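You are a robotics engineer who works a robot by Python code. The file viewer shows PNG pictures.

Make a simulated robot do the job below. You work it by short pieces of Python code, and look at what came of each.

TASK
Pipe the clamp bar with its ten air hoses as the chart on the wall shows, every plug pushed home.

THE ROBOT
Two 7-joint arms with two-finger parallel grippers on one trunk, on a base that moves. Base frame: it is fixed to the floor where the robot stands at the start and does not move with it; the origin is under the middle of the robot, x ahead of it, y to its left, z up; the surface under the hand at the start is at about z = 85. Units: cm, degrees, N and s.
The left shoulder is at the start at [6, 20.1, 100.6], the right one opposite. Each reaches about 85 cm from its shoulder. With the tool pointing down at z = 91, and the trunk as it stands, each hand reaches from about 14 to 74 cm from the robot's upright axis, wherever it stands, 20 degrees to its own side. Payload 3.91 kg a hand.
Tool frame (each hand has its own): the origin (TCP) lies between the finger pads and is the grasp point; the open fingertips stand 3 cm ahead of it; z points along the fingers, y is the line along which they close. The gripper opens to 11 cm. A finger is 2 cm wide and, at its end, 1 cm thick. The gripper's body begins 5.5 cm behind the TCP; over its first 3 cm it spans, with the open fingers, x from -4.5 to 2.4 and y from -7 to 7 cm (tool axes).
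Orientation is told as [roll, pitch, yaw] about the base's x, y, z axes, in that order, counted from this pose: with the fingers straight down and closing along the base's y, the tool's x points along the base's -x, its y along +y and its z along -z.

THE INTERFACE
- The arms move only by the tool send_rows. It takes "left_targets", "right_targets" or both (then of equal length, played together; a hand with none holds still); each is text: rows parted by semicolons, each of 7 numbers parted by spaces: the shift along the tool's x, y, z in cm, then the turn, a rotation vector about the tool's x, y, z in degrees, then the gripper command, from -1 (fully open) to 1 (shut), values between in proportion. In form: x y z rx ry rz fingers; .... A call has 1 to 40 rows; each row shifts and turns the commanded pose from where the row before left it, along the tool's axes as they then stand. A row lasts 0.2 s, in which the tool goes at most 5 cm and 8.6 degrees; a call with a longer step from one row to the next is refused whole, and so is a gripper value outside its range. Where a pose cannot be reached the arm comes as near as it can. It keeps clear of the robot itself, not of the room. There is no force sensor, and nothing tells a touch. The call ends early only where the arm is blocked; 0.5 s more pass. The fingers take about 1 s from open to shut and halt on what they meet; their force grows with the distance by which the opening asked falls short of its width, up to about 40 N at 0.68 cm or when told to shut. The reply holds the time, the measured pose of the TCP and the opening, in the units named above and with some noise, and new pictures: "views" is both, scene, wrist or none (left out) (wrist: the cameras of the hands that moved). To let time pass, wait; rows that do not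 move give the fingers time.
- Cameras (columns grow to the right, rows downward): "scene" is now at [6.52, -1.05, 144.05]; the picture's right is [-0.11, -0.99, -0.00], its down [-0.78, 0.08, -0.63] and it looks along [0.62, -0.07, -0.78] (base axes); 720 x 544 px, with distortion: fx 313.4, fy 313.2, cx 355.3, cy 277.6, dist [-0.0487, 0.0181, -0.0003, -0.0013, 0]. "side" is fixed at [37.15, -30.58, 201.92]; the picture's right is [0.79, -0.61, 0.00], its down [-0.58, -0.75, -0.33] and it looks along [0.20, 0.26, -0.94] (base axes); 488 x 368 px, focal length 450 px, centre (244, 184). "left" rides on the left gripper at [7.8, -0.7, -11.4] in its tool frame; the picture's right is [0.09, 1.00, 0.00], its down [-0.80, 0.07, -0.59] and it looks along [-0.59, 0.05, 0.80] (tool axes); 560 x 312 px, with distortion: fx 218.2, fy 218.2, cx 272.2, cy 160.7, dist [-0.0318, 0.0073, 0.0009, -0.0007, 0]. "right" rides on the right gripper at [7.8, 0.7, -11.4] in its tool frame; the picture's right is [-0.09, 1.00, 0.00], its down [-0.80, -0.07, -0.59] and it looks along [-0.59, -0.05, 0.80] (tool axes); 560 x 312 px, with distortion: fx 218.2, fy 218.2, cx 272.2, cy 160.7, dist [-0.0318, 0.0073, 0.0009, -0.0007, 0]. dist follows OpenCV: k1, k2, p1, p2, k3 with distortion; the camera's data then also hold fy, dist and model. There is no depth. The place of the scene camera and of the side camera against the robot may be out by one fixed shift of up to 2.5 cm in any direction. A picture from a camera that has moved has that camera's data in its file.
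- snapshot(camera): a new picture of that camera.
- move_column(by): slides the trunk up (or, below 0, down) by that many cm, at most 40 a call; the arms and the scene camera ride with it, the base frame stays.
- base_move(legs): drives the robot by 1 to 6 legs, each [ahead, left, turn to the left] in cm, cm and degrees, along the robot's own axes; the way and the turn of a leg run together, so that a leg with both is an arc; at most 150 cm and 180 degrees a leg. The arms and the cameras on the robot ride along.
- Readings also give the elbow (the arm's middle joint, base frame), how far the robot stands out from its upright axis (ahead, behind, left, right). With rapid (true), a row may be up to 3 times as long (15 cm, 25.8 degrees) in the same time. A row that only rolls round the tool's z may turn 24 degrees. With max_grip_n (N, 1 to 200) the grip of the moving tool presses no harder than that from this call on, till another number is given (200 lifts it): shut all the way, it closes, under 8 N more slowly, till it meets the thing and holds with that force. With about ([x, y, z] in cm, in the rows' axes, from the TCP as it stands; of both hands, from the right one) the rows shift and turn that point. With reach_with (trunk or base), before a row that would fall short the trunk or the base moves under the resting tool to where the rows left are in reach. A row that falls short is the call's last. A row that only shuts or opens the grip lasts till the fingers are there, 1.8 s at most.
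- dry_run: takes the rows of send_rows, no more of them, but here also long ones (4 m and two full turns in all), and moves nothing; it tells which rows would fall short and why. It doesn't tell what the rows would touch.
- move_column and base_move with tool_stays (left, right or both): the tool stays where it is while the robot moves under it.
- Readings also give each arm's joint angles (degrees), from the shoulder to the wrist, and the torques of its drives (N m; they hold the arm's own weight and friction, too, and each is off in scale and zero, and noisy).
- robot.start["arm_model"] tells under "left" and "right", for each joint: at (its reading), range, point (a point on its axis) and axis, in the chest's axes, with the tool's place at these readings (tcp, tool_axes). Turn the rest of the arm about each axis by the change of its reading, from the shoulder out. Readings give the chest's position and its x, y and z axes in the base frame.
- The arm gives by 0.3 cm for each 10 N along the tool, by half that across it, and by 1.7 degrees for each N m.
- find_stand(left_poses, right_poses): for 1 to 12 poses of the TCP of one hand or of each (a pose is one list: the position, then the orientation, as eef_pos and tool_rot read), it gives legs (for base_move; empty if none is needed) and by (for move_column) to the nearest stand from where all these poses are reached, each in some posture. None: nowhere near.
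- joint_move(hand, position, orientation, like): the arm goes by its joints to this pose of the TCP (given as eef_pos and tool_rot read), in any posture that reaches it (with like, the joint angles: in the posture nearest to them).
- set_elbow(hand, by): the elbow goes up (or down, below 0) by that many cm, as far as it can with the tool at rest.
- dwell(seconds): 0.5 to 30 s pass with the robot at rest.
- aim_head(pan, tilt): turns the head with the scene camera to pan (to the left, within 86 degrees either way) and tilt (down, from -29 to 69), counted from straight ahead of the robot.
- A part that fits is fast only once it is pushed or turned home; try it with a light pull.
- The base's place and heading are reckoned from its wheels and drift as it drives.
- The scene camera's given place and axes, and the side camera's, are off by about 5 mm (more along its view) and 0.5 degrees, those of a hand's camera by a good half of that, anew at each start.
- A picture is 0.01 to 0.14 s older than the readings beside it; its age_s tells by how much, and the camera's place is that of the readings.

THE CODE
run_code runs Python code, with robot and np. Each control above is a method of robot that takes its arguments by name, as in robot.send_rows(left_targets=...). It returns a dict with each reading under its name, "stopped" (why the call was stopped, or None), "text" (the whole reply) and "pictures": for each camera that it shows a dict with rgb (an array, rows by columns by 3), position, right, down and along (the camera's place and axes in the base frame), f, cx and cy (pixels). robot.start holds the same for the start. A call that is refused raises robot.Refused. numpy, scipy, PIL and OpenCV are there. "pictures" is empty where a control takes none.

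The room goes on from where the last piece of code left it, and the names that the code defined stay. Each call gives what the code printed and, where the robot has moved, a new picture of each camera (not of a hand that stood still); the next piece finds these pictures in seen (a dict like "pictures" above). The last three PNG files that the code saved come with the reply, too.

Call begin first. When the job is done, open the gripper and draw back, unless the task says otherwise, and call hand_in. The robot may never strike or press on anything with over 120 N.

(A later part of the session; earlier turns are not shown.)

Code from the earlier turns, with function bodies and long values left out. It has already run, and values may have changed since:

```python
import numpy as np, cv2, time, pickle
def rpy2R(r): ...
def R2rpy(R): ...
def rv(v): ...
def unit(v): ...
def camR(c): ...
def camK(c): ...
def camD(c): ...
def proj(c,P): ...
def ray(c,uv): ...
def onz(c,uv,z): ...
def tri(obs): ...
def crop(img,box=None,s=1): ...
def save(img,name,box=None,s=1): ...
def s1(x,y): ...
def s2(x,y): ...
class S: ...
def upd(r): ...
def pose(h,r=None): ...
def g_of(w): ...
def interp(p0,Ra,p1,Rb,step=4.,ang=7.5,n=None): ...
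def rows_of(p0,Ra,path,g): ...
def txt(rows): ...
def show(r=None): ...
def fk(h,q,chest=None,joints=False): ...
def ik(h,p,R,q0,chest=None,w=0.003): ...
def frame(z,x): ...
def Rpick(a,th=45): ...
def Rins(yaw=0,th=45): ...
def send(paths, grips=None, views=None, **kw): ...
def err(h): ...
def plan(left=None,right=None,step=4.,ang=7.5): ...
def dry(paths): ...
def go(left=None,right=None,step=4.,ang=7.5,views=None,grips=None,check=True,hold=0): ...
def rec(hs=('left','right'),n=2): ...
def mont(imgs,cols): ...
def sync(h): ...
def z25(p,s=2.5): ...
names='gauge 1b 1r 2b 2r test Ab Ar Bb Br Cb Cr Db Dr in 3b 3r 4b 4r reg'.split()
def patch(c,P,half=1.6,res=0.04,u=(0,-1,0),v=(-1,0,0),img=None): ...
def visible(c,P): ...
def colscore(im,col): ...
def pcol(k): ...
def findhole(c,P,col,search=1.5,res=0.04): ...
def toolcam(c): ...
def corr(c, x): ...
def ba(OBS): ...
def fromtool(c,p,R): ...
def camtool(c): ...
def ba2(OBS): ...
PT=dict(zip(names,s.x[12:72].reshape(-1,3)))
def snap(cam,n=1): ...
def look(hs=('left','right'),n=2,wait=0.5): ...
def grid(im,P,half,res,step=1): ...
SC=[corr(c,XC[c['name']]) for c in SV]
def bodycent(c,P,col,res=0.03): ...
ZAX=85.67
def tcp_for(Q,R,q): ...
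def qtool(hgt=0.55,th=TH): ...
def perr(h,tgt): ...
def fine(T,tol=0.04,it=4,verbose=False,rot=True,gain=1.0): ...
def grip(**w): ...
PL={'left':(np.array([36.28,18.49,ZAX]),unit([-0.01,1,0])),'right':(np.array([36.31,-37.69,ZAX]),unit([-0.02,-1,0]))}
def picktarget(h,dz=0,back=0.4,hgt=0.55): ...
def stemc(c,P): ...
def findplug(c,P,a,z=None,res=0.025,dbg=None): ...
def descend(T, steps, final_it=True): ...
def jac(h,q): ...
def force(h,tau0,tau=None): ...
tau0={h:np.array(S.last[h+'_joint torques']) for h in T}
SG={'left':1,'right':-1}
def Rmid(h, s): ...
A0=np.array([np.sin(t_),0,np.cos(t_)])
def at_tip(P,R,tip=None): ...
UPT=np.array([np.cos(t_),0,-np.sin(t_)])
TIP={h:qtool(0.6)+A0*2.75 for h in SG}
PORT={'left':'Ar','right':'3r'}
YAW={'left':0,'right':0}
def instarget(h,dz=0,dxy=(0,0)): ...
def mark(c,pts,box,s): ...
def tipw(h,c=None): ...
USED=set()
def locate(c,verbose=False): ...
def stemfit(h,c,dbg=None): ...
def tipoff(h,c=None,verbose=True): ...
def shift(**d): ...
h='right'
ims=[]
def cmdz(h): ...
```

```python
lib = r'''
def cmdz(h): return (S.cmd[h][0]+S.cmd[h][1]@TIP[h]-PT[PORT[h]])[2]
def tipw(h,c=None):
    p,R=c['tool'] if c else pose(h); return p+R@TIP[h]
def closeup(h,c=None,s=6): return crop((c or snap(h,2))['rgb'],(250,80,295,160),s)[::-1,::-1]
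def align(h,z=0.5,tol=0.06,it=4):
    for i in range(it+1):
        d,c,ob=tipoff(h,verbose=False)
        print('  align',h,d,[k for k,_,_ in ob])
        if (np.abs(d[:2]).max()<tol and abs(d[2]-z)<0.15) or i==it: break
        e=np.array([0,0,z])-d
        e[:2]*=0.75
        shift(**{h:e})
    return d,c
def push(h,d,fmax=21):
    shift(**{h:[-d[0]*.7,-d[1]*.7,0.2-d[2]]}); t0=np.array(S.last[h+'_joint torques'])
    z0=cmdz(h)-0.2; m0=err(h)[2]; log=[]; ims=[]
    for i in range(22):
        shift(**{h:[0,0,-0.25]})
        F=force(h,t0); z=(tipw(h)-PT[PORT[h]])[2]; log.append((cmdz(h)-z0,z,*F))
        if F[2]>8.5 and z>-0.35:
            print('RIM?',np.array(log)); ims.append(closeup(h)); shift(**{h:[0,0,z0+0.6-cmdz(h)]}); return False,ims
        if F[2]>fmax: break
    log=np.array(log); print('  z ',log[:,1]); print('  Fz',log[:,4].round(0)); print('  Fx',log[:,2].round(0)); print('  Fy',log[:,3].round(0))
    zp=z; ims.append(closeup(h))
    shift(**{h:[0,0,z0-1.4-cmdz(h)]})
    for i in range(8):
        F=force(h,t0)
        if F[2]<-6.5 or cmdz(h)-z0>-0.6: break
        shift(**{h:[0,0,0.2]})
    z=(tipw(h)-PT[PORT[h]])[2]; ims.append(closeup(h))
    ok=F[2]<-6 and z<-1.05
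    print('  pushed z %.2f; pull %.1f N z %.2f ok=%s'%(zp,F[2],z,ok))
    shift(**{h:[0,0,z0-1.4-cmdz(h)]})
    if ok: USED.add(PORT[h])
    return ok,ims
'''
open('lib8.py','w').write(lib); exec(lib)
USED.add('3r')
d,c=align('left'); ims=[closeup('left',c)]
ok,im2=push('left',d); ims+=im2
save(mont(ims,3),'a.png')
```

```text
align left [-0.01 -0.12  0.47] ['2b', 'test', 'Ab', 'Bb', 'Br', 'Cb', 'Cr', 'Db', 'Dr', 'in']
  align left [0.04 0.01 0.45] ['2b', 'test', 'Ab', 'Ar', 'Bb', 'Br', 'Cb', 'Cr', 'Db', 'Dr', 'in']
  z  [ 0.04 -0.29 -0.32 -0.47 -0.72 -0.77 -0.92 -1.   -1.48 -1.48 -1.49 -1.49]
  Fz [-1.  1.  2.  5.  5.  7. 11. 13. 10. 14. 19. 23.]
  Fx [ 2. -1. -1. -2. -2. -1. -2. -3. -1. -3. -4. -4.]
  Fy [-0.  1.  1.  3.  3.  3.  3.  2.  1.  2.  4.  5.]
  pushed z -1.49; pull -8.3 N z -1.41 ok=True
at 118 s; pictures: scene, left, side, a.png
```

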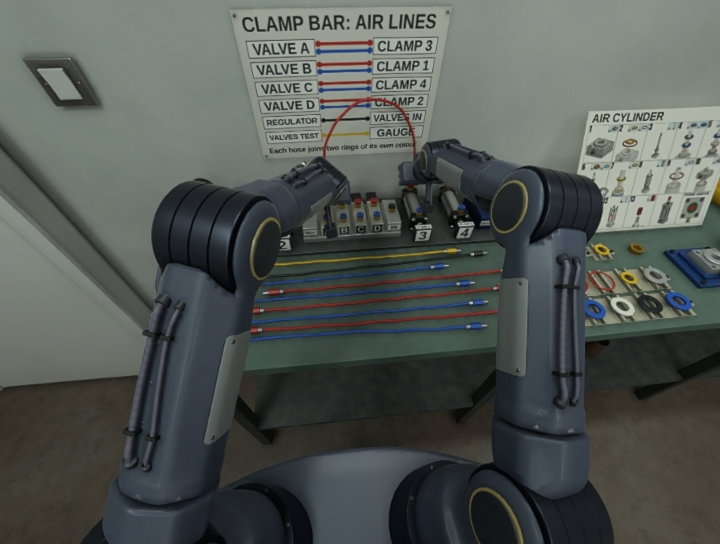

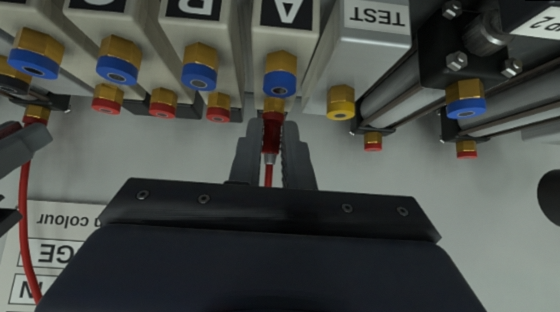

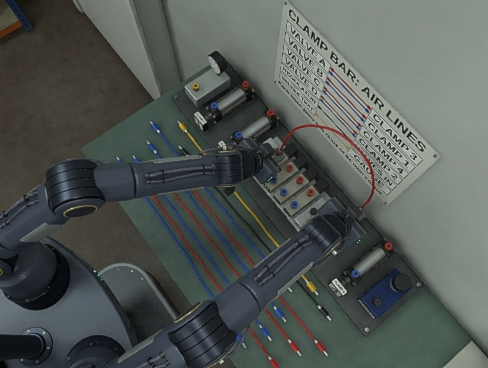

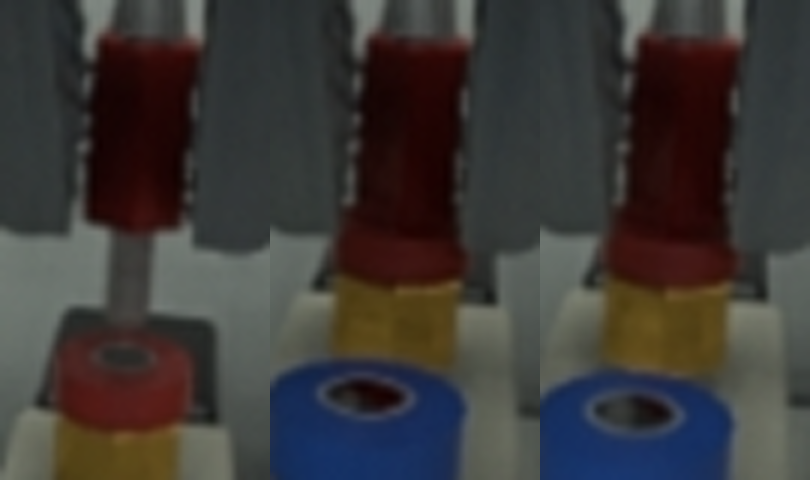

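```python
def release(w=2.6):
    grip(left=w,right=w)
    go(**{h:(S.cmd[h][0]+S.cmd[h][1]@np.array([-0.5,0,-4]),None) for h in SG},step=1.5,check=False)
    go(**{h:(S.cmd[h][0]+rv([0,0,YAW[h]])@np.array([-8,0,2.]),None) for h in SG},step=3,check=False)
release()
o=look(); show()
save(np.vstack([crop(o[h]['rgb'],(0,0,560,200),2.5)[::-1,::-1] for h in o]),'a.png')
# gauge dial and regulator knob from survey views
c1,c2=SC[22],SC[24]
save(np.hstack([crop(SC[22]['rgb'],(240,130,360,230),5),crop(SC[24]['rgb'],(370,110,490,210),5)]),'b.png')
```

```text
left [60.97, 0.09, 100.36] [0.1, -45.1, 0.1] open 2.62 q [-52.8, 45.5, -34.8, 86.8, -32.3, 24.3, 51.8]
right [66.97, -23.57, 100.44] [0.1, -44.9, -0.1] open 2.63 q [-13.9, 33.5, -17.6, 83.6, -20.3, 19.4, 11.1]
t 122.6 chest [0.26, -0.0, 100.56]
at 123 s; pictures: scene, right, left, side, a.png, b.png
```

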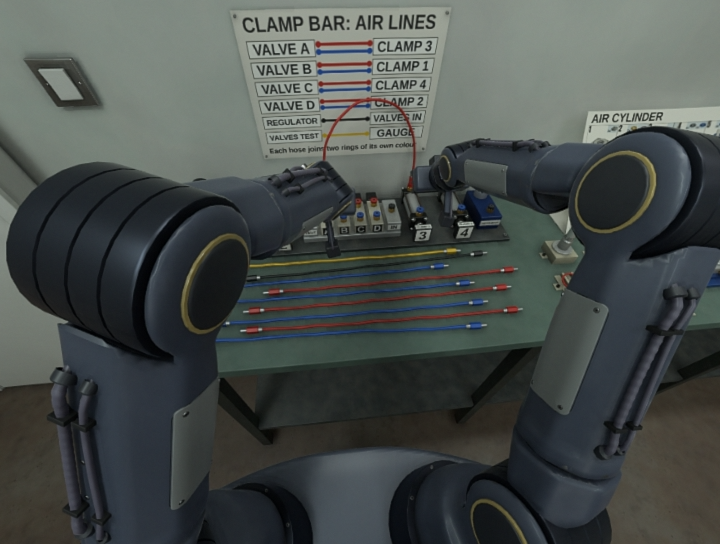

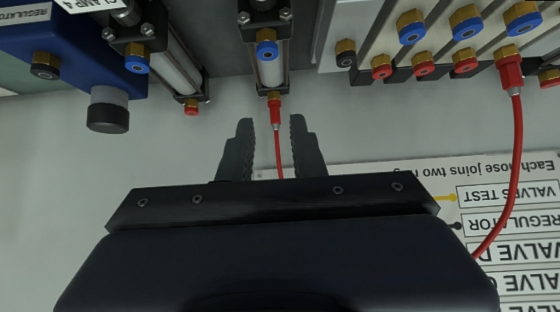

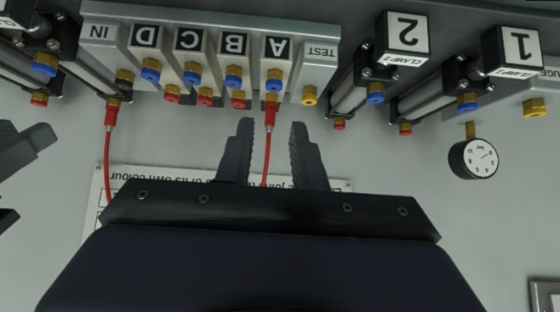

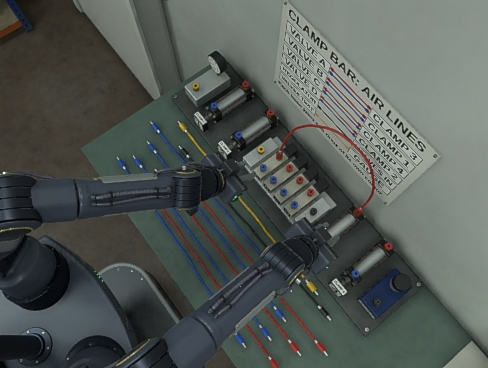

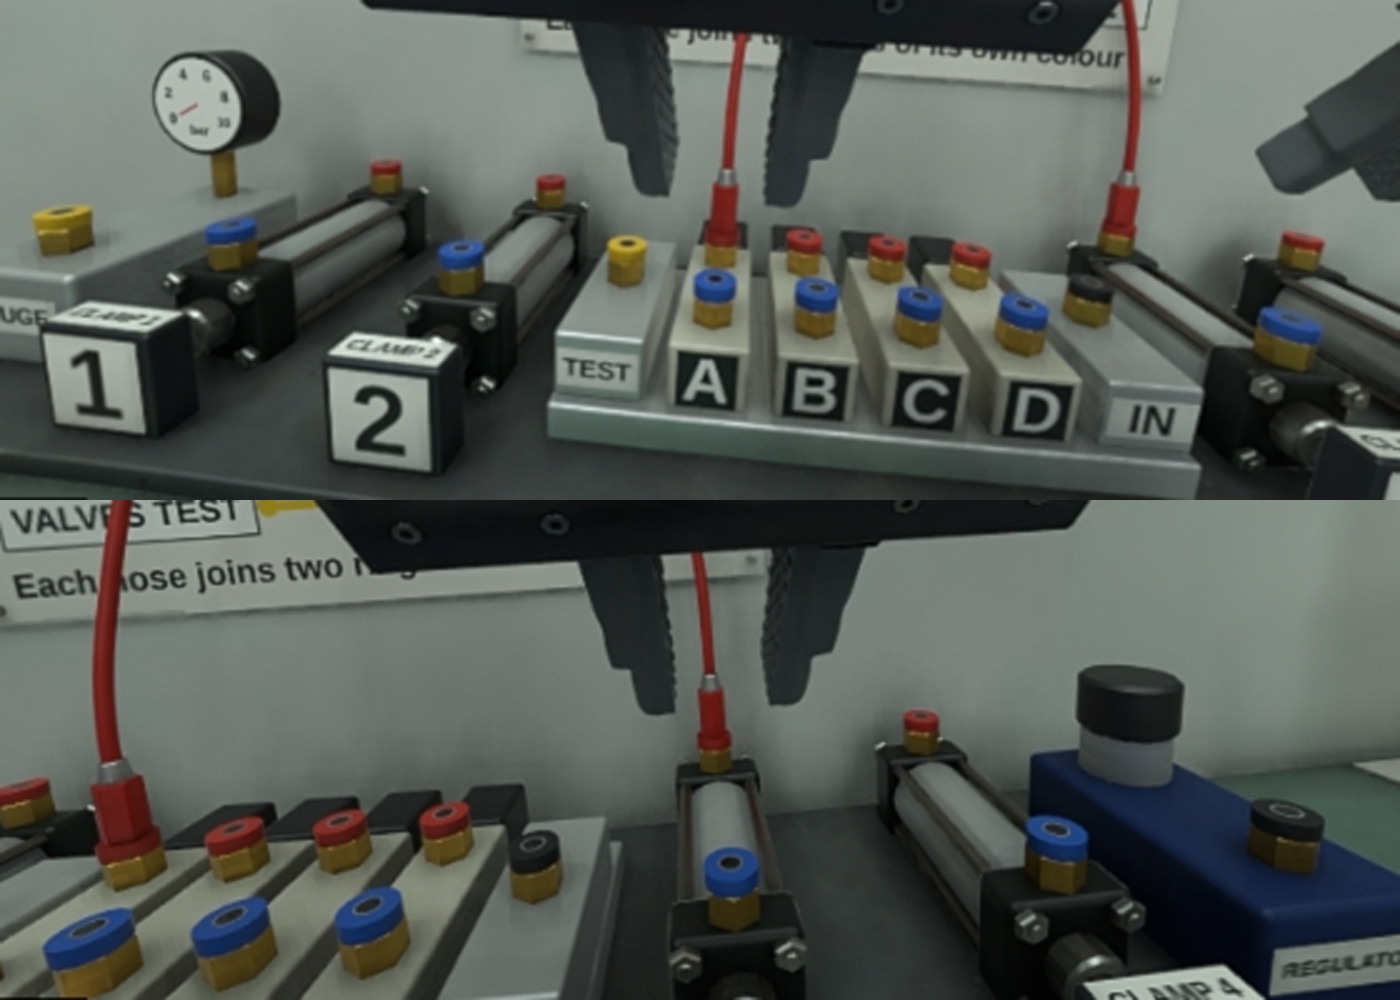

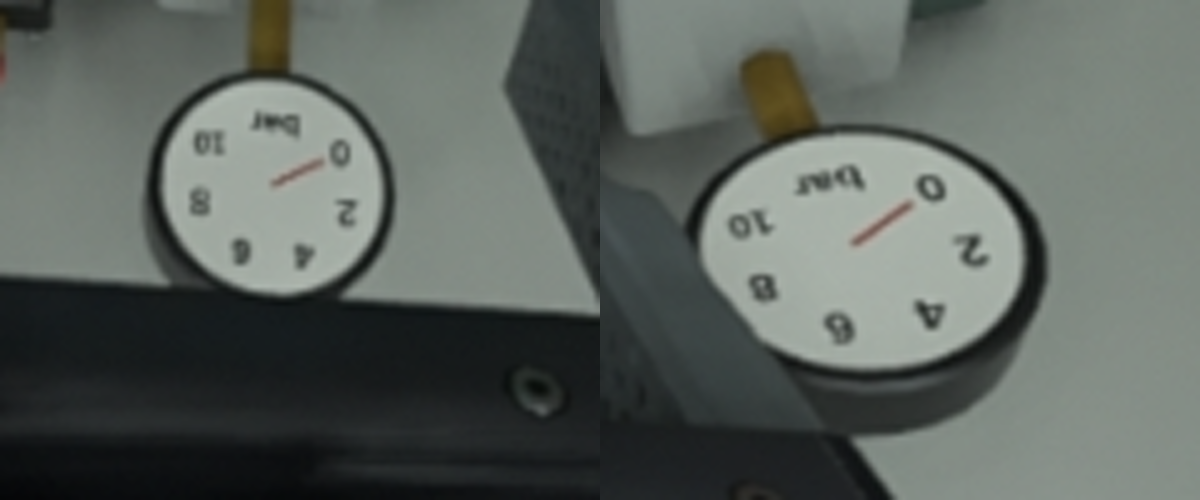

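```python
print('dial',tri([(SC[22],(294.4,167)),(SC[24],(420.6,158.8)),(o['left'],(480.3,158))]))
lib = r'''
def topick(zh=4,w=2.2):
    # from in front of the bar to the hover over the plugs in PL
    Tp={h:picktarget(h,zh) for h in PL}
    yl,yr=max(S.cmd['left'][0][1],8),min(S.cmd['right'][0][1],-26)
    go(left=([54,yl,104],Rins(0)),right=([54,yr,104],Rins(0)),step=3.5)
    go(left=([50,14,104],Rmid('left',.5)),right=([50,-32,104],Rmid('right',.5)),step=3.5)
    go(**{h:(Tp[h][0]+[0,0,5],Tp[h][1]) for h in Tp},step=3.5,grips={h:g_of(w) for h in Tp})
    go(**Tp,step=2)
def hovermeas(n=1):
    o=look(); dbg=[]
    for h in o:
        P,a,L=findplug(o[h],*PL[h],dbg=dbg); print(h,P,a,round(L,2),'moved',P-PL[h][0]); PL[h]=(P,a)
    return o,dbg
def setPL(l,r): 
    PL['left']=(np.array([l[0],l[1],ZAX]),np.array([0,1.,0])); PL['right']=(np.array([r[0],r[1],ZAX]),np.array([0,-1.,0]))
'''
open('lib9.py','w').write(lib); exec(lib)
setPL((41.64,17.19),(41.03,-38.8))
topick(); show()
o,dbg=hovermeas()
save(np.hstack([grid(patch(o[h],PL[h][0],6,0.02),PL[h][0],6,0.02,1) for h in o]),'a.png'); save(np.hstack(dbg),'b.png')
```

```text
dial (array([75.02, 30.56, 96.24]), [array([0.4, 0.5]), array([-0.6, -0.9]), array([-0.3,  0.2])])
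left [41.75, 15.35, 91.82] [0.0, 45.2, -89.9] open 2.25 q [-44.7, 45.1, -20.4, 102.5, -42.7, 75.9, -37.2]
right [40.8, -37.09, 92.09] [-0.2, 45.2, 89.9] open 2.21 q [-18.6, 27.6, -23.2, 114.6, -67.6, 62.1, -45.4]
t 130.0 chest [0.24, 0.04, 100.6]
left [41.69 17.27 85.67] [0.03 1.   0.  ] 3.49 moved [0.05 0.08 0.  ]
right [ 40.95 -38.68  85.67] [-0.01 -1.    0.  ] 3.52 moved [-0.08  0.12  0.  ]
at 131 s; pictures: scene, right, left, side, a.png, b.png
```

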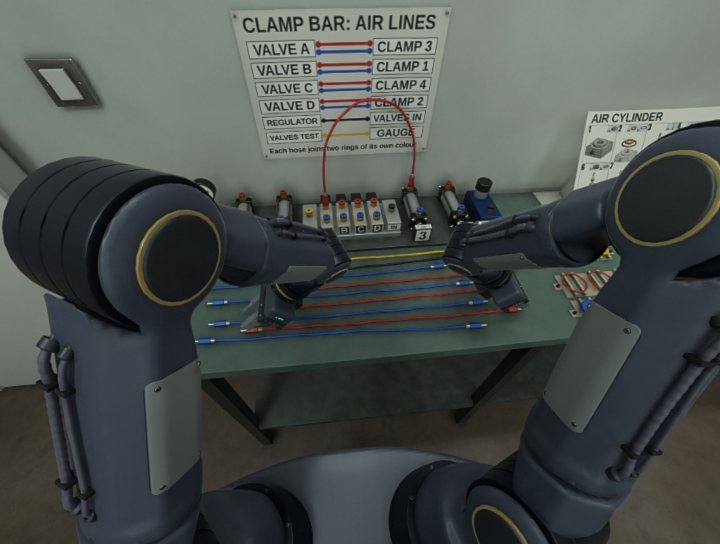

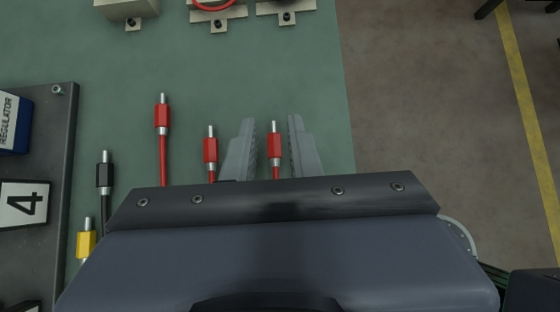

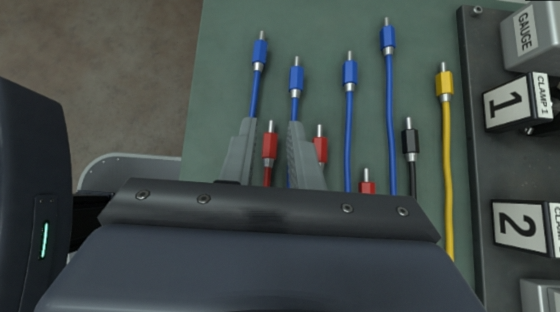

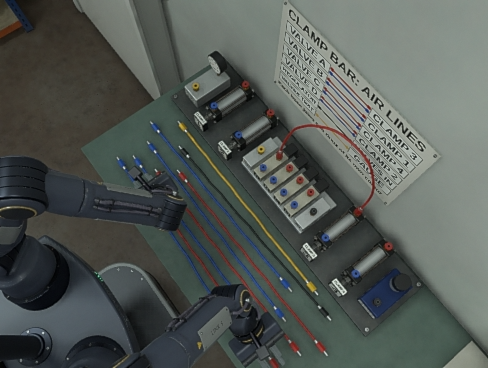

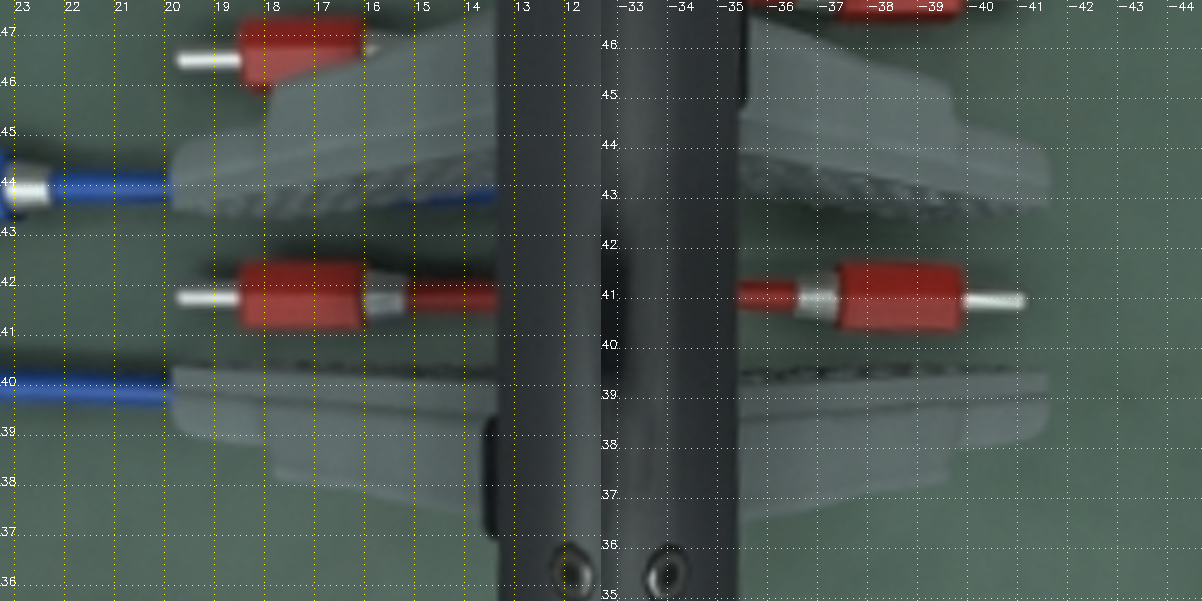

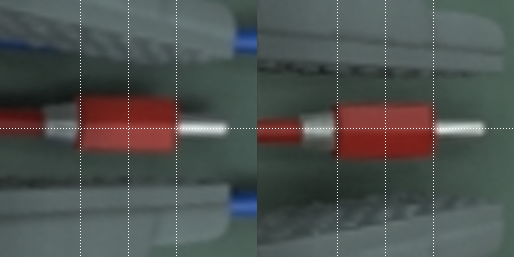

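```python
go(**{h:(S.cmd[h][0]+[0,0,10],None) for h in SG})
QN={'left':[-15,33,15,100,-55,90,-25],'right':[10,20,20,112,-72,85,-42]}
def reposture(QN):
    for h in SG:
        p,R=S.cmd[h]; q,e=ik(h,p,R,QN[h])
        r=upd(robot.joint_move(hand=h,position=[float(v) for v in p],orientation=[float(v) for v in R2rpy(R)],like=[float(v) for v in q]))
        print(h,q.round(),S.last[h+'_joint angles'],err(h),S.last[h+'_elbow'])
reposture(QN)
go(**{h:picktarget(h,4) for h in PL}); show(); print(err('left'),err('right'))
```

```text
left [-21.  35.  17.  96. -55. 103. -36.] [-22.8, 34.0, 14.9, 96.4, -54.3, 101.9, -36.0] [-0.03 -0.07 -0.06  0.2  -0.07  0.03] [23.6, 22.85, 129.62]
right [ 12.  16.  20. 108. -70.  86. -56.] [9.6, 15.5, 17.9, 108.0, -69.2, 84.9, -56.2] [-0.01  0.02  0.01  0.1  -0.07  0.07] [14.82, -32.32, 130.68]
left [41.49, 15.54, 91.85] [-0.3, 44.9, -91.8] open 2.25 q [-19.6, 43.2, 13.6, 103.5, -58.8, 90.0, -26.1]
right [40.95, -36.88, 91.73] [0.0, 45.1, 89.6] open 2.21 q [11.2, 26.8, 13.8, 114.2, -76.8, 76.5, -40.7]
t 136.7 chest [0.24, -0.17, 100.46]
[-0.15  0.08 -0.1  -0.09  0.22 -0.04] [-0.02 -0.02 -0.22 -0.1   0.    0.05]
at 137 s; pictures: scene, side
```

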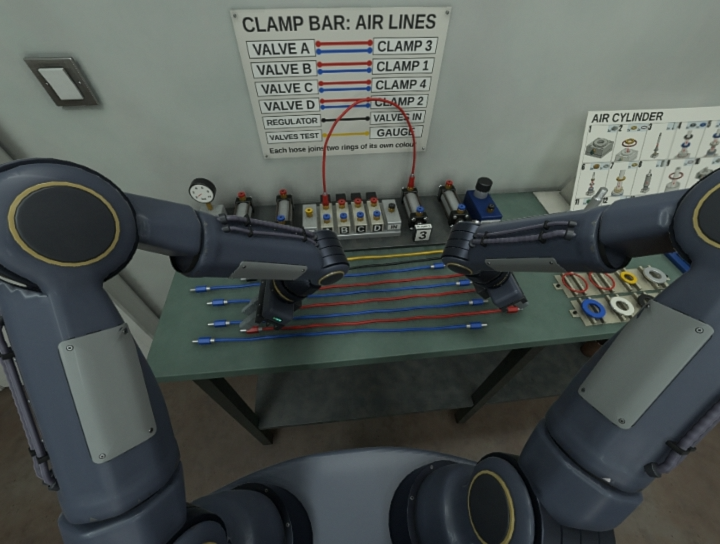

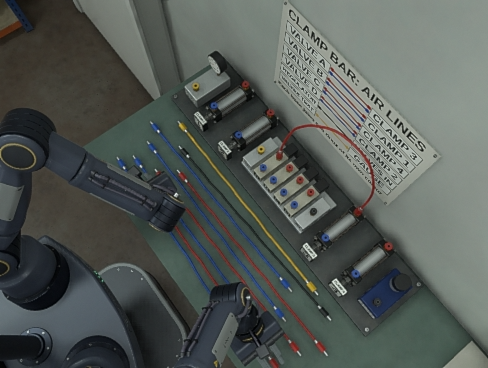

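```python
lib = r'''
def settle(hs,E,T):
    # last stretch down, by touch: returns the height of first touch against plan
    eb={h:np.mean(E[h][-4:],0) for h in hs}; t0={h:np.array(S.last[h+'_joint torques']) for h in hs}
    todo=list(hs); out={}
    for dz in [0.3,0.1,-0.05,-0.17,-0.29,-0.41,-0.53]:
        go(**{h:(T[h][0]+[0,0,dz]-eb[h][:3],None) for h in todo},check=False,hold=2)
        for h in list(todo):
            F=force(h,t0[h])[2]
            if F>2.2: out[h]=dz+F/40; todo.remove(h); print('  touch',h,dz,round(F,1))
        if not todo: break
    for h in todo: out[h]=-0.53; print('  NO TOUCH',h)
    go(**{h:(T[h][0]+[0,0,out[h]+0.14]-eb[h][:3],None) for h in hs},check=False,hold=1)
    return out
def lower(spread={},w=2.2):
    T={h:picktarget(h) for h in PL}
    for h,dx in spread.items(): T[h]=(T[h][0]+PL[h][1]*3.9+[dx,0,0],T[h][1])
    go(**{h:(T[h][0]+[0,0,4],T[h][1]) for h in T})
    if spread: grip(**{h:0.3 for h in spread})
    E=descend(T,[3,2,1.2,0.6]); out=settle(list(T),E,T)
    if spread:
        send({h:[S.cmd[h]]*6 for h in spread},{h:np.linspace(g_of(0.7),g_of(w),6) for h in spread})
        go(**{h:(S.cmd[h][0]-PL[h][1]*3.9-[dx,0,0],None) for h,dx in spread.items()},step=0.5,check=False,hold=1)
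    return out
def inhand(o): return mont([crop(o[h]['rgb'],(215,70,335,190),6) for h in o],2)
'''
open('lib10.py','w').write(lib); exec(lib)
print(lower({'left':0.1}))
o=look(); show()
for h in o:
    P,a,L=findplug(o[h],*PL[h]); p,R=o[h]['tool']; print(h,P,a,R.T@(P-0.4*a-p))
save(inhand(o),'a.png')
```

```text
touch left -0.29 5.2
  touch right -0.29 3.6
{'left': np.float64(-0.15970041023302717), 'right': np.float64(-0.20010980095387904)}
left [41.65, 15.61, 88.03] [0.2, 45.3, -91.5] open 2.17 q [-19.3, 48.3, 11.4, 104.4, -61.1, 85.6, -21.9]
right [41.06, -36.79, 87.83] [0.0, 45.0, 89.7] open 2.21 q [13.4, 32.7, 13.7, 115.1, -81.5, 74.5, -34.3]
t 150.8 chest [0.2, -0.06, 100.6]
left [41.65 17.28 85.67] [-0.  1.  0.] [-0.78 -0.04  2.57]
right [ 41.1  -38.65  85.67] [-0.02 -1.    0.  ] [-0.5  -0.06  2.56]
at 151 s; pictures: scene, right, left, side, a.png
```

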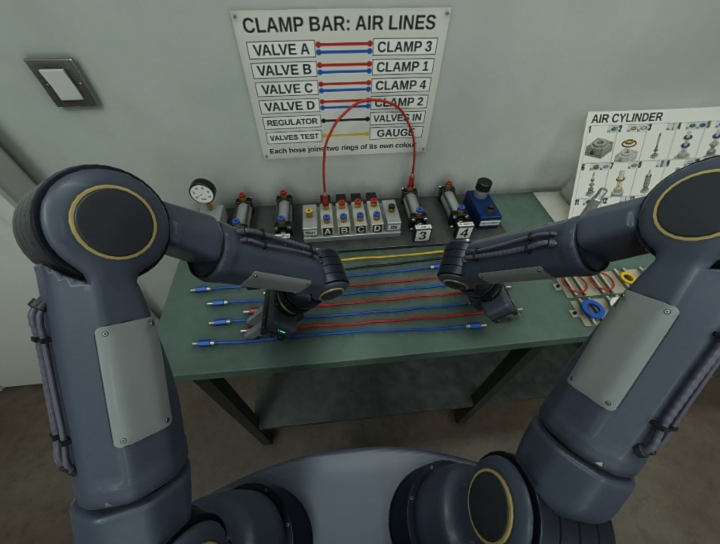

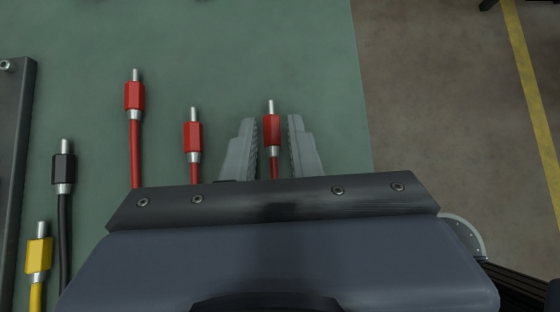

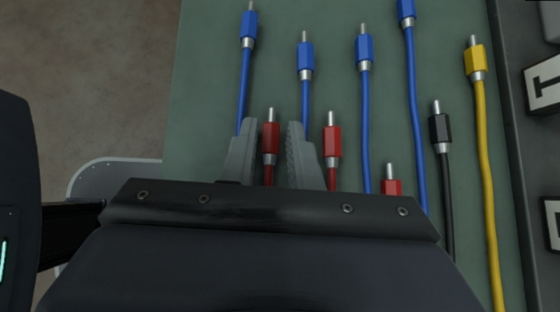

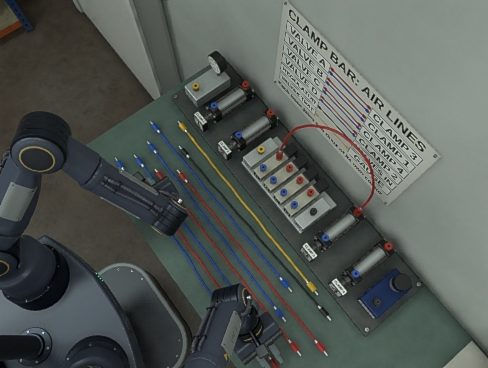

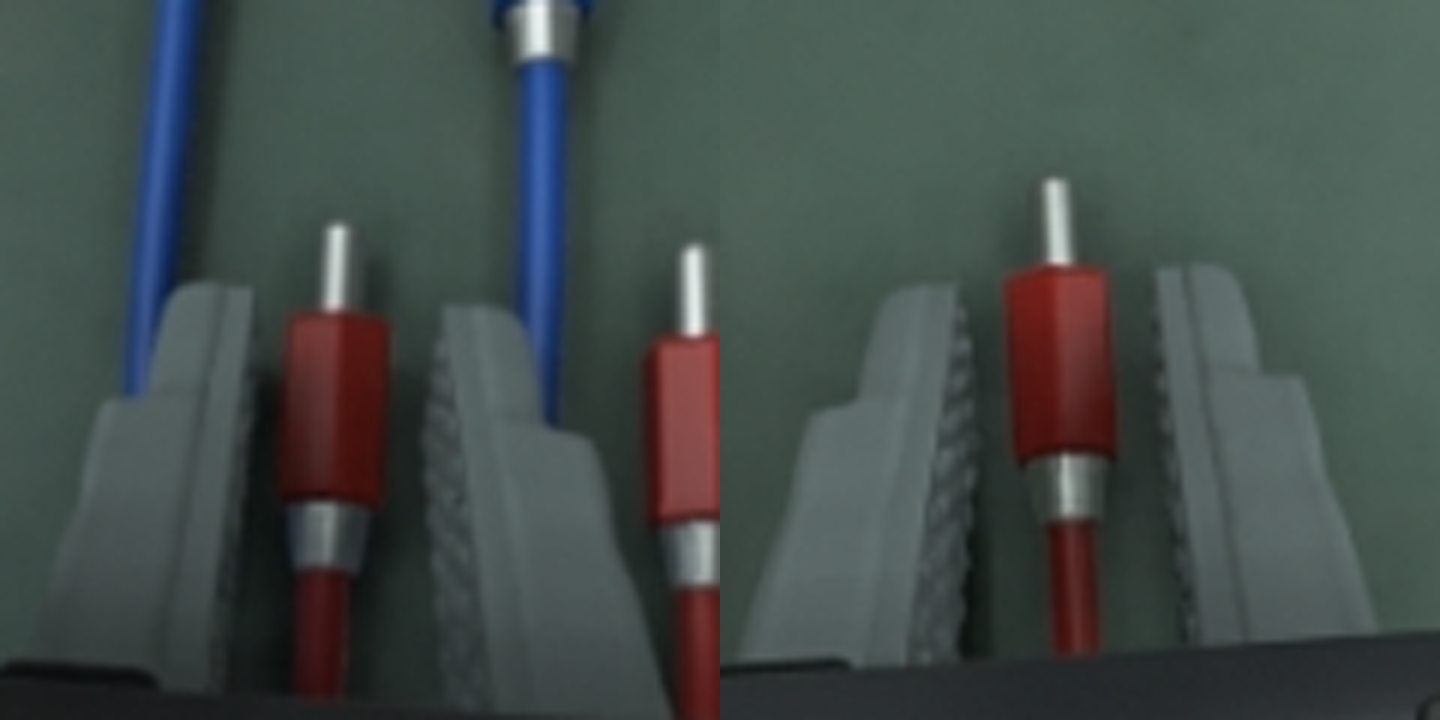

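```python
lib = r'''
def retouch(h):
    shift(**{h:[0,0,0.35]}); shift(**{h:[0,0,-0.15]}); t0=np.array(S.last[h+'_joint torques'])
    for i in range(8):
        shift(**{h:[0,0,-0.12]}); F=force(h,t0)[2]
        if F>2.2: break
    print('  retouch',h,round(0.2-0.12*(i+1),2),round(F,1))
    shift(**{h:[0,0,F/40+0.14]})
def trim(re=()):
    o=look()
    for h in o:
        P,a,L=findplug(o[h],*PL[h]); p,R=o[h]['tool']; q=R.T@(P-0.4*a-p)-qtool(0.55)
        ax,lat=q@A0,q[1]-YOFF[h]; print('  trim',h,'axial %.2f lateral %.2f up %.2f'%(ax,lat,q@UPT))
        if abs(ax)>0.12 or abs(lat)>0.15: shift(**{h:(R@(ax*A0+[0,lat,0]))*[1,1,0]})
        if h in re: retouch(h)
YOFF={'left':0.08,'right':-0.06}
def grasp():
    grip(left=0,right=0); print('  openings',S.last['left_opening'],S.last['right_opening'])
    assert all(1.25<S.last[h+'_opening']<1.55 for h in SG)
    go(left=(S.cmd['left'][0]+[0,-.15,3],None),right=(S.cmd['right'][0]+[0,.15,3],None),step=1)
    return look()
def arch():
    xm=np.mean([S.cmd[h][0][0] for h in SG]); yl,yr=S.cmd['left'][0][1],S.cmd['right'][0][1]; ym=(yl+yr)/2; hw=(yl-yr)/2
    go(left=(S.cmd['left'][0]+[0,-.3,6],None),right=(S.cmd['right'][0]+[0,.3,6],None),step=2.5)
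    x=min(max(xm,42),50)
    go(left=([x,ym+hw-1.2,103],Rmid('left',0)),right=([x,ym-hw+1.2,103],Rmid('right',0)),step=2.5)
    go(left=([(x+50)/2,ym+22.5,105],Rmid('left',.25)),right=([(x+50)/2,ym-22.5,105],Rmid('right',.25)),step=2.5,ang=6)
    go(left=([50,ym+20,106],Rmid('left',.5)),right=([50,ym-20,106],Rmid('right',.5)),step=2.5,ang=6)
    go(left=([52,ym+15,106],Rins(0)),right=([52,ym-15,106],Rins(0)),step=2.5,ang=6)
'''
open('lib11.py','w').write(lib); exec(lib)
trim(['left']); o1=grasp(); arch(); o=look(n=3); show()
dbg=[]
for h in o:
    TIP[h]=qtool(0.6)+A0*2.7+[0,YOFF[h],0]; print(h,stemfit(h,o[h],dbg))
save(inhand(o1),'a.png'); save(np.hstack(dbg),'b.png',s=3)
```

```text
trim left axial -0.14 lateral -0.13 up -0.09
  retouch left -0.16 2.8
  trim right axial 0.04 lateral 0.00 up 0.12
  openings 1.36 1.34
left [52.01, 4.4, 105.92] [0.2, -45.0, -0.3] open 1.36 q [-27.1, 22.1, 9.4, 103.4, -68.2, 44.3, 73.9]
right [52.1, -25.65, 105.98] [0.1, -45.0, -0.1] open 1.34 q [10.2, 5.3, 14.2, 109.5, -44.6, 25.7, 29.0]
t 168.3 chest [0.15, -0.05, 100.6]
left (np.float64(-0.06656008675696995), np.float64(0.1580857534658543), np.float64(0.5696808247427009))
right (np.float64(-0.0036152671355370106), np.float64(0.28112480007796165), np.float64(0.6018308783827078))
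at 168 s; pictures: scene, right, left, side, a.png, b.png
```

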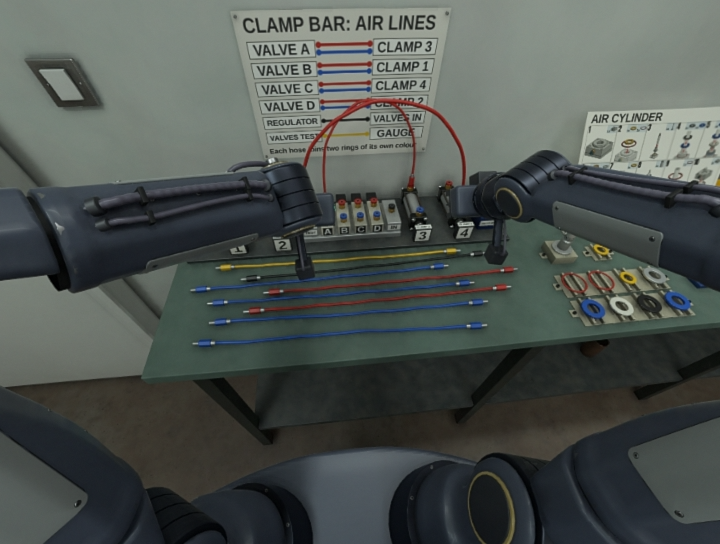

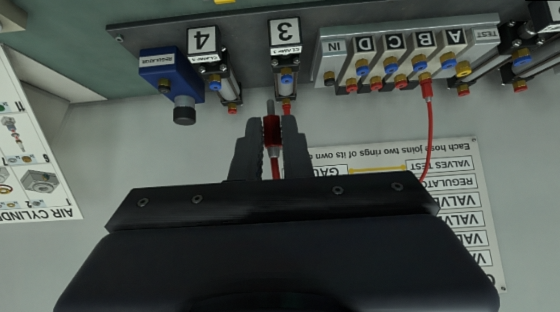

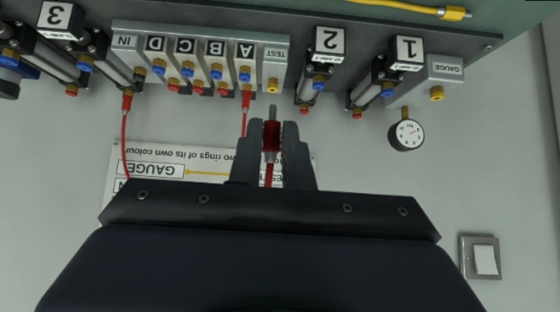

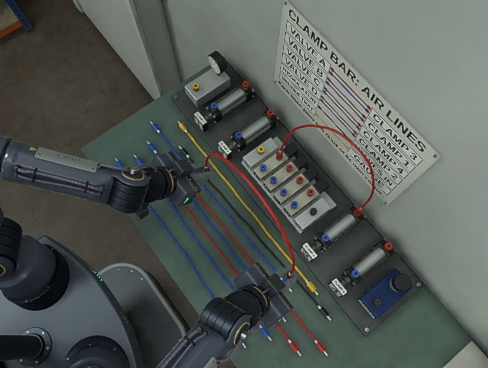

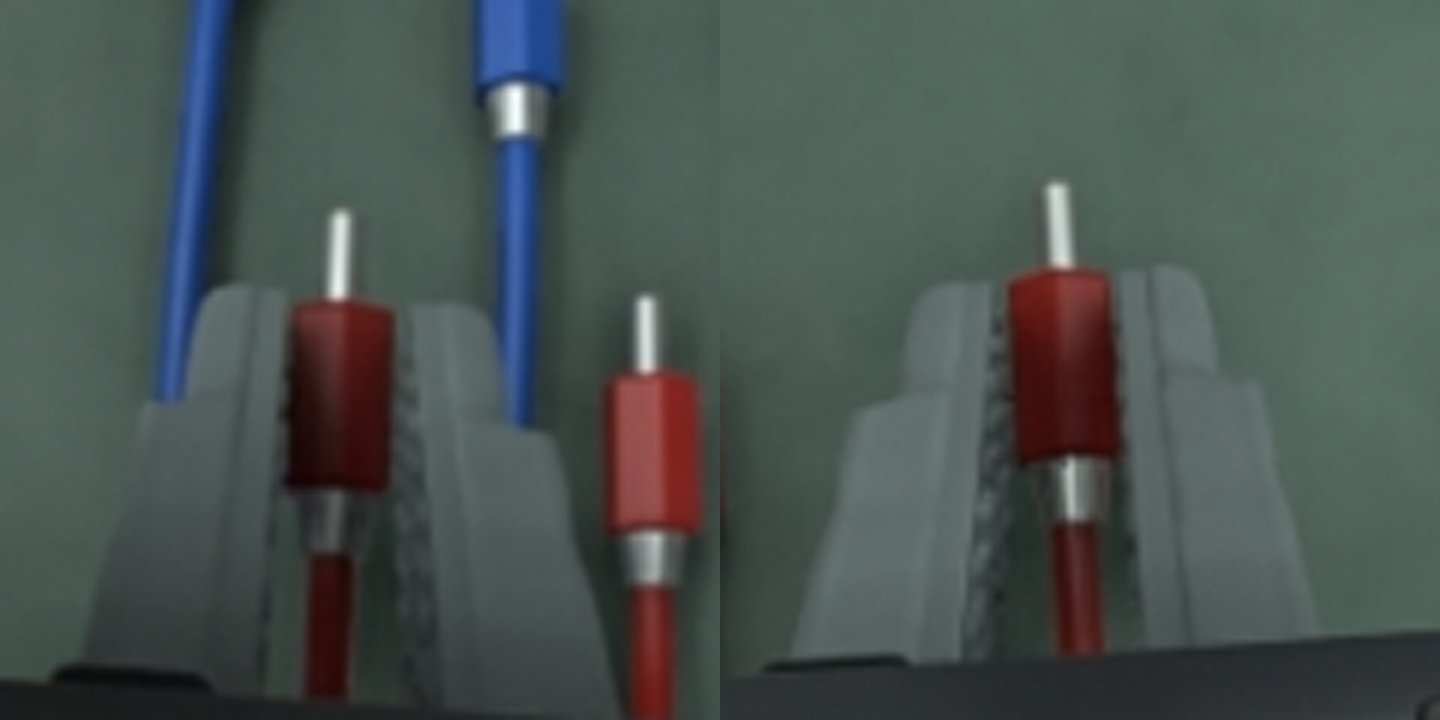

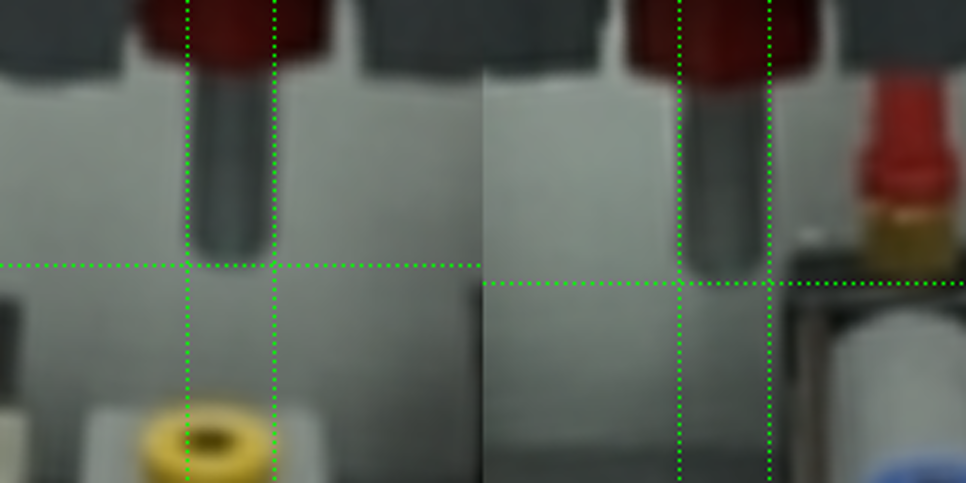

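```python
lib = r'''
def settip(o,dbg=None):
    for h in o:
        TIP[h]=qtool(0.6)+A0*2.7+[0,YOFF[h],0]; y,e,w=stemfit(h,o[h],dbg); print('  stem',h,round(y,2),round(e,2),round(w,2))
        TIP[h]=TIP[h]+[0,y,0]+(e-0.08)*A0
def carry(pl,pr,yl=0,yr=0,dz=4):
    PORT.update(left=pl,right=pr); YAW.update(left=yl,right=yr)
    def at(h,back,dz): 
        v=rv([0,0,YAW[h]])@np.array([-back,0,0]); return instarget(h,dz,v[:2])
    xb=max(PT[pl][0],PT[pr][0])
    go(**{h:at(h,PT[PORT[h]][0]-56,8) for h in SG},step=2.5,ang=6)
    go(**{h:at(h,8,dz) for h in SG},step=2)
    go(**{h:at(h,0,dz) for h in SG},step=1.2)
    T={h:instarget(h) for h in SG}
    descend(T,[2.5,1.5])
def hovercheck():
    o=look(n=3); ims=[]; D={}
    for h in o:
        D[h],c,ob=tipoff(h,o[h]); print(h,PORT[h],'tip-port',D[h],'by reading',tipw(h)-PT[PORT[h]])
        ims.append(mark(c,[(PT[k],(255,255,0)) for k in names]+[(tipw(h,c),(0,255,0))],(200,55,345,170),5)[::-1,::-1])
    save(np.hstack(ims),'a.png'); return D
'''
open('lib12.py','w').write(lib); exec(lib)
settip(o); carry('2r','Dr'); D=hovercheck(); show()
```

```text
stem left -0.07 0.16 0.57
  stem right -0.0 0.28 0.6
  locate ['1r', '2r'] [-0.    0.08 -0.07 -0.08  0.02  0.04] rms px 0.04
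left 2r tip-port [ 0.02 -0.04  1.53] by reading [ 0.03 -0.11  1.6 ]
  locate ['test', 'Ab', 'Bb', 'Br', 'Cb', 'Cr', 'Db', 'Dr', 'in', '3b'] [ 0.09  0.   -0.02  0.09 -0.03  0.13] rms px 0.05
right Dr tip-port [0.03 0.06 1.5 ] by reading [-0.07  0.05  1.52]
left [77.56, 11.35, 98.04] [0.2, -45.0, -0.3] open 1.36 q [-6.6, 57.8, 13.4, 51.0, -56.5, 39.1, 36.1]
right [71.45, -12.27, 98.09] [0.0, -45.0, -0.1] open 1.34 q [-3.4, 47.2, 16.7, 71.6, -69.2, 35.8, 51.7]
t 178.6 chest [0.26, 0.03, 100.56]
at 179 s; pictures: scene, right, left, side, a.png
```

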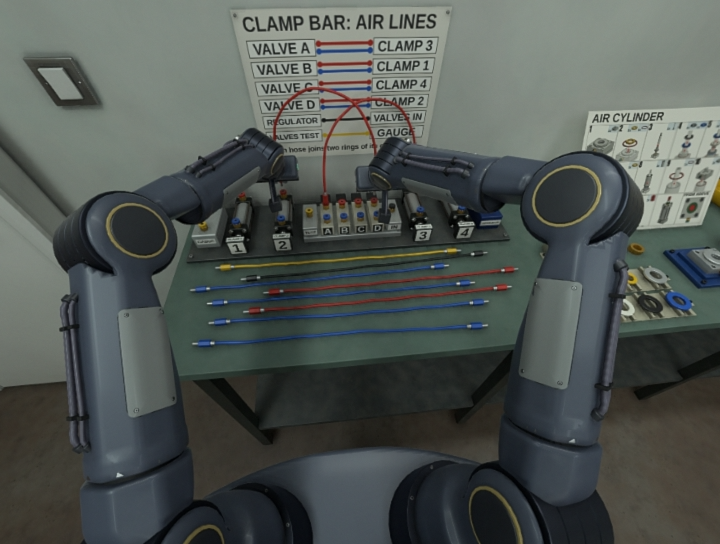

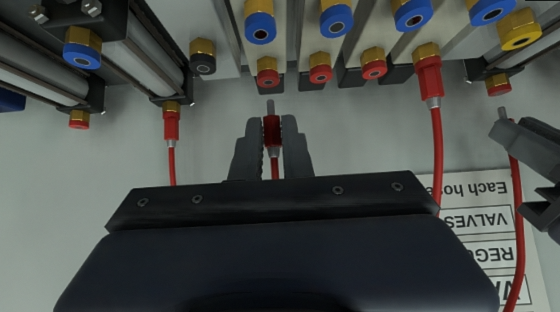

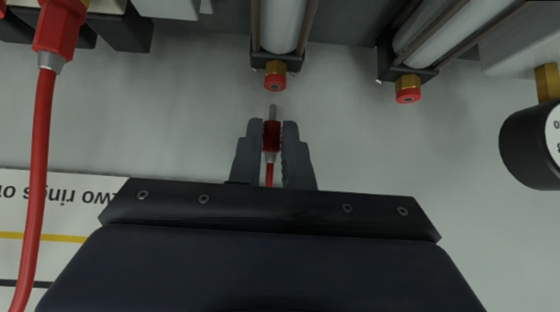

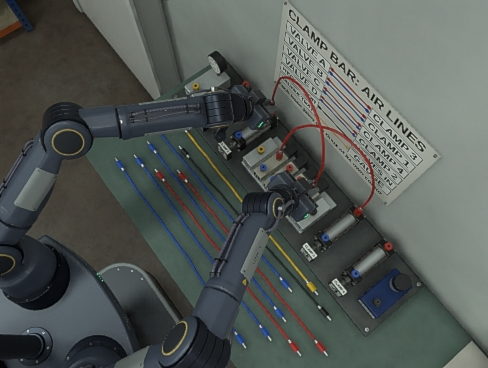

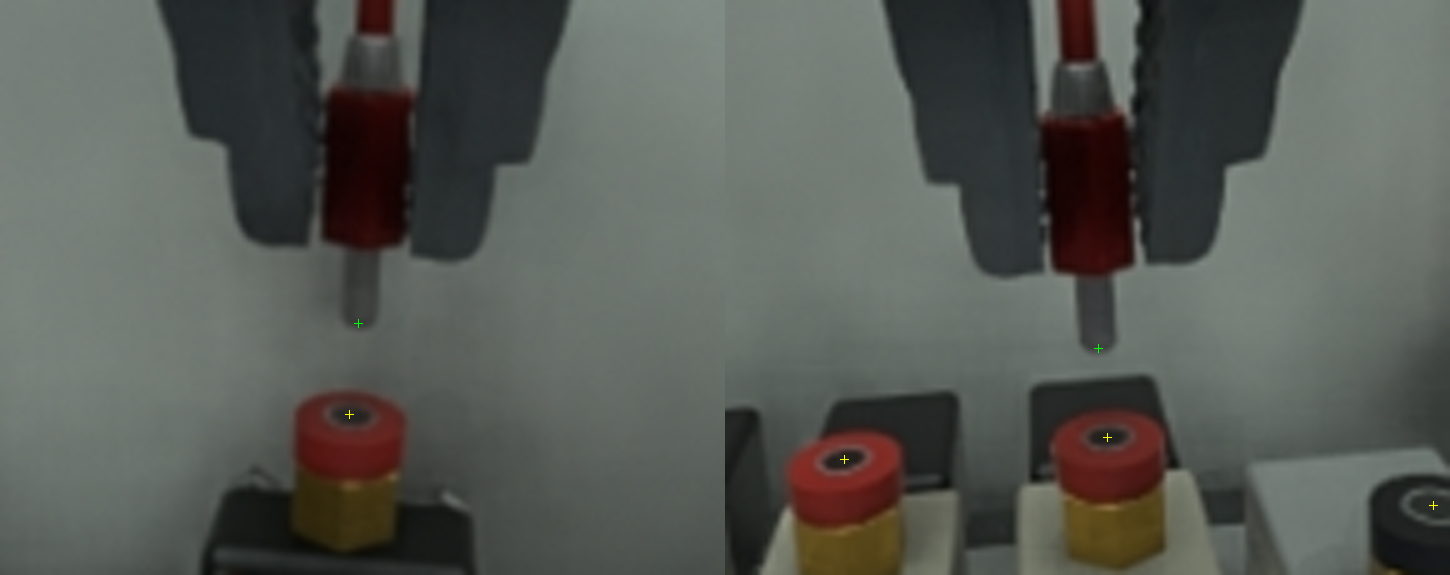

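```python
def insert_both(D,order=('right','left')):
    ims=[]; res={}
    for h in order:
        if PORT[h] in USED: continue
        shift(**{h:np.array([0,0,0.55])-D[h]*[.75,.75,1]})
        d,c=align(h,0.55); ims.append(closeup(h,c))
        res[h],im2=push(h,d); ims+=im2
        if not res[h]: break
    save(mont(ims,6),'a.png'); print(res); return res
insert_both(D)
```

```text
align right [-0.01  0.04  0.47] ['test', 'Ab', 'Bb', 'Br', 'Cb', 'Cr', 'Db', 'Dr', 'in', '3b']
  z  [ 0.11 -0.03 -0.35 -0.39 -0.76 -0.78 -0.85 -0.98 -1.3  -1.32 -1.32 -1.32]
  Fz [ 0.  0.  2.  5.  3.  7. 10. 12. 11. 13. 18. 21.]
  Fx [-2.  2.  3.  2.  4.  2.  2.  2.  0.  2. -2. -2.]
  Fy [-1.  0. -0. -1. -1. -1. -1. -1. -1. -1. -2. -2.]
  pushed z -1.32; pull -9.5 N z -1.41 ok=True
  align left [-0.04 -0.04  0.56] ['1r']
  z  [-0.03 -0.33 -0.36 -0.62 -0.71 -0.86 -0.9  -1.21 -1.35 -1.36 -1.36 -1.36]
  Fz [-0.  2.  4.  3.  5.  9. 10. 11. 11. 16. 19. 23.]
  Fx [ 1. -3. -5. -5. -4. -5. -4. -6. -3. -6. -7. -9.]
  Fy [0. 1. 1. 2. 2. 3. 1. 3. 1. 2. 1. 2.]
  pushed z -1.36; pull -7.3 N z -1.38 ok=True
{'right': np.True_, 'left': np.True_}
at 201 s; pictures: scene, right, left, side, a.png
```

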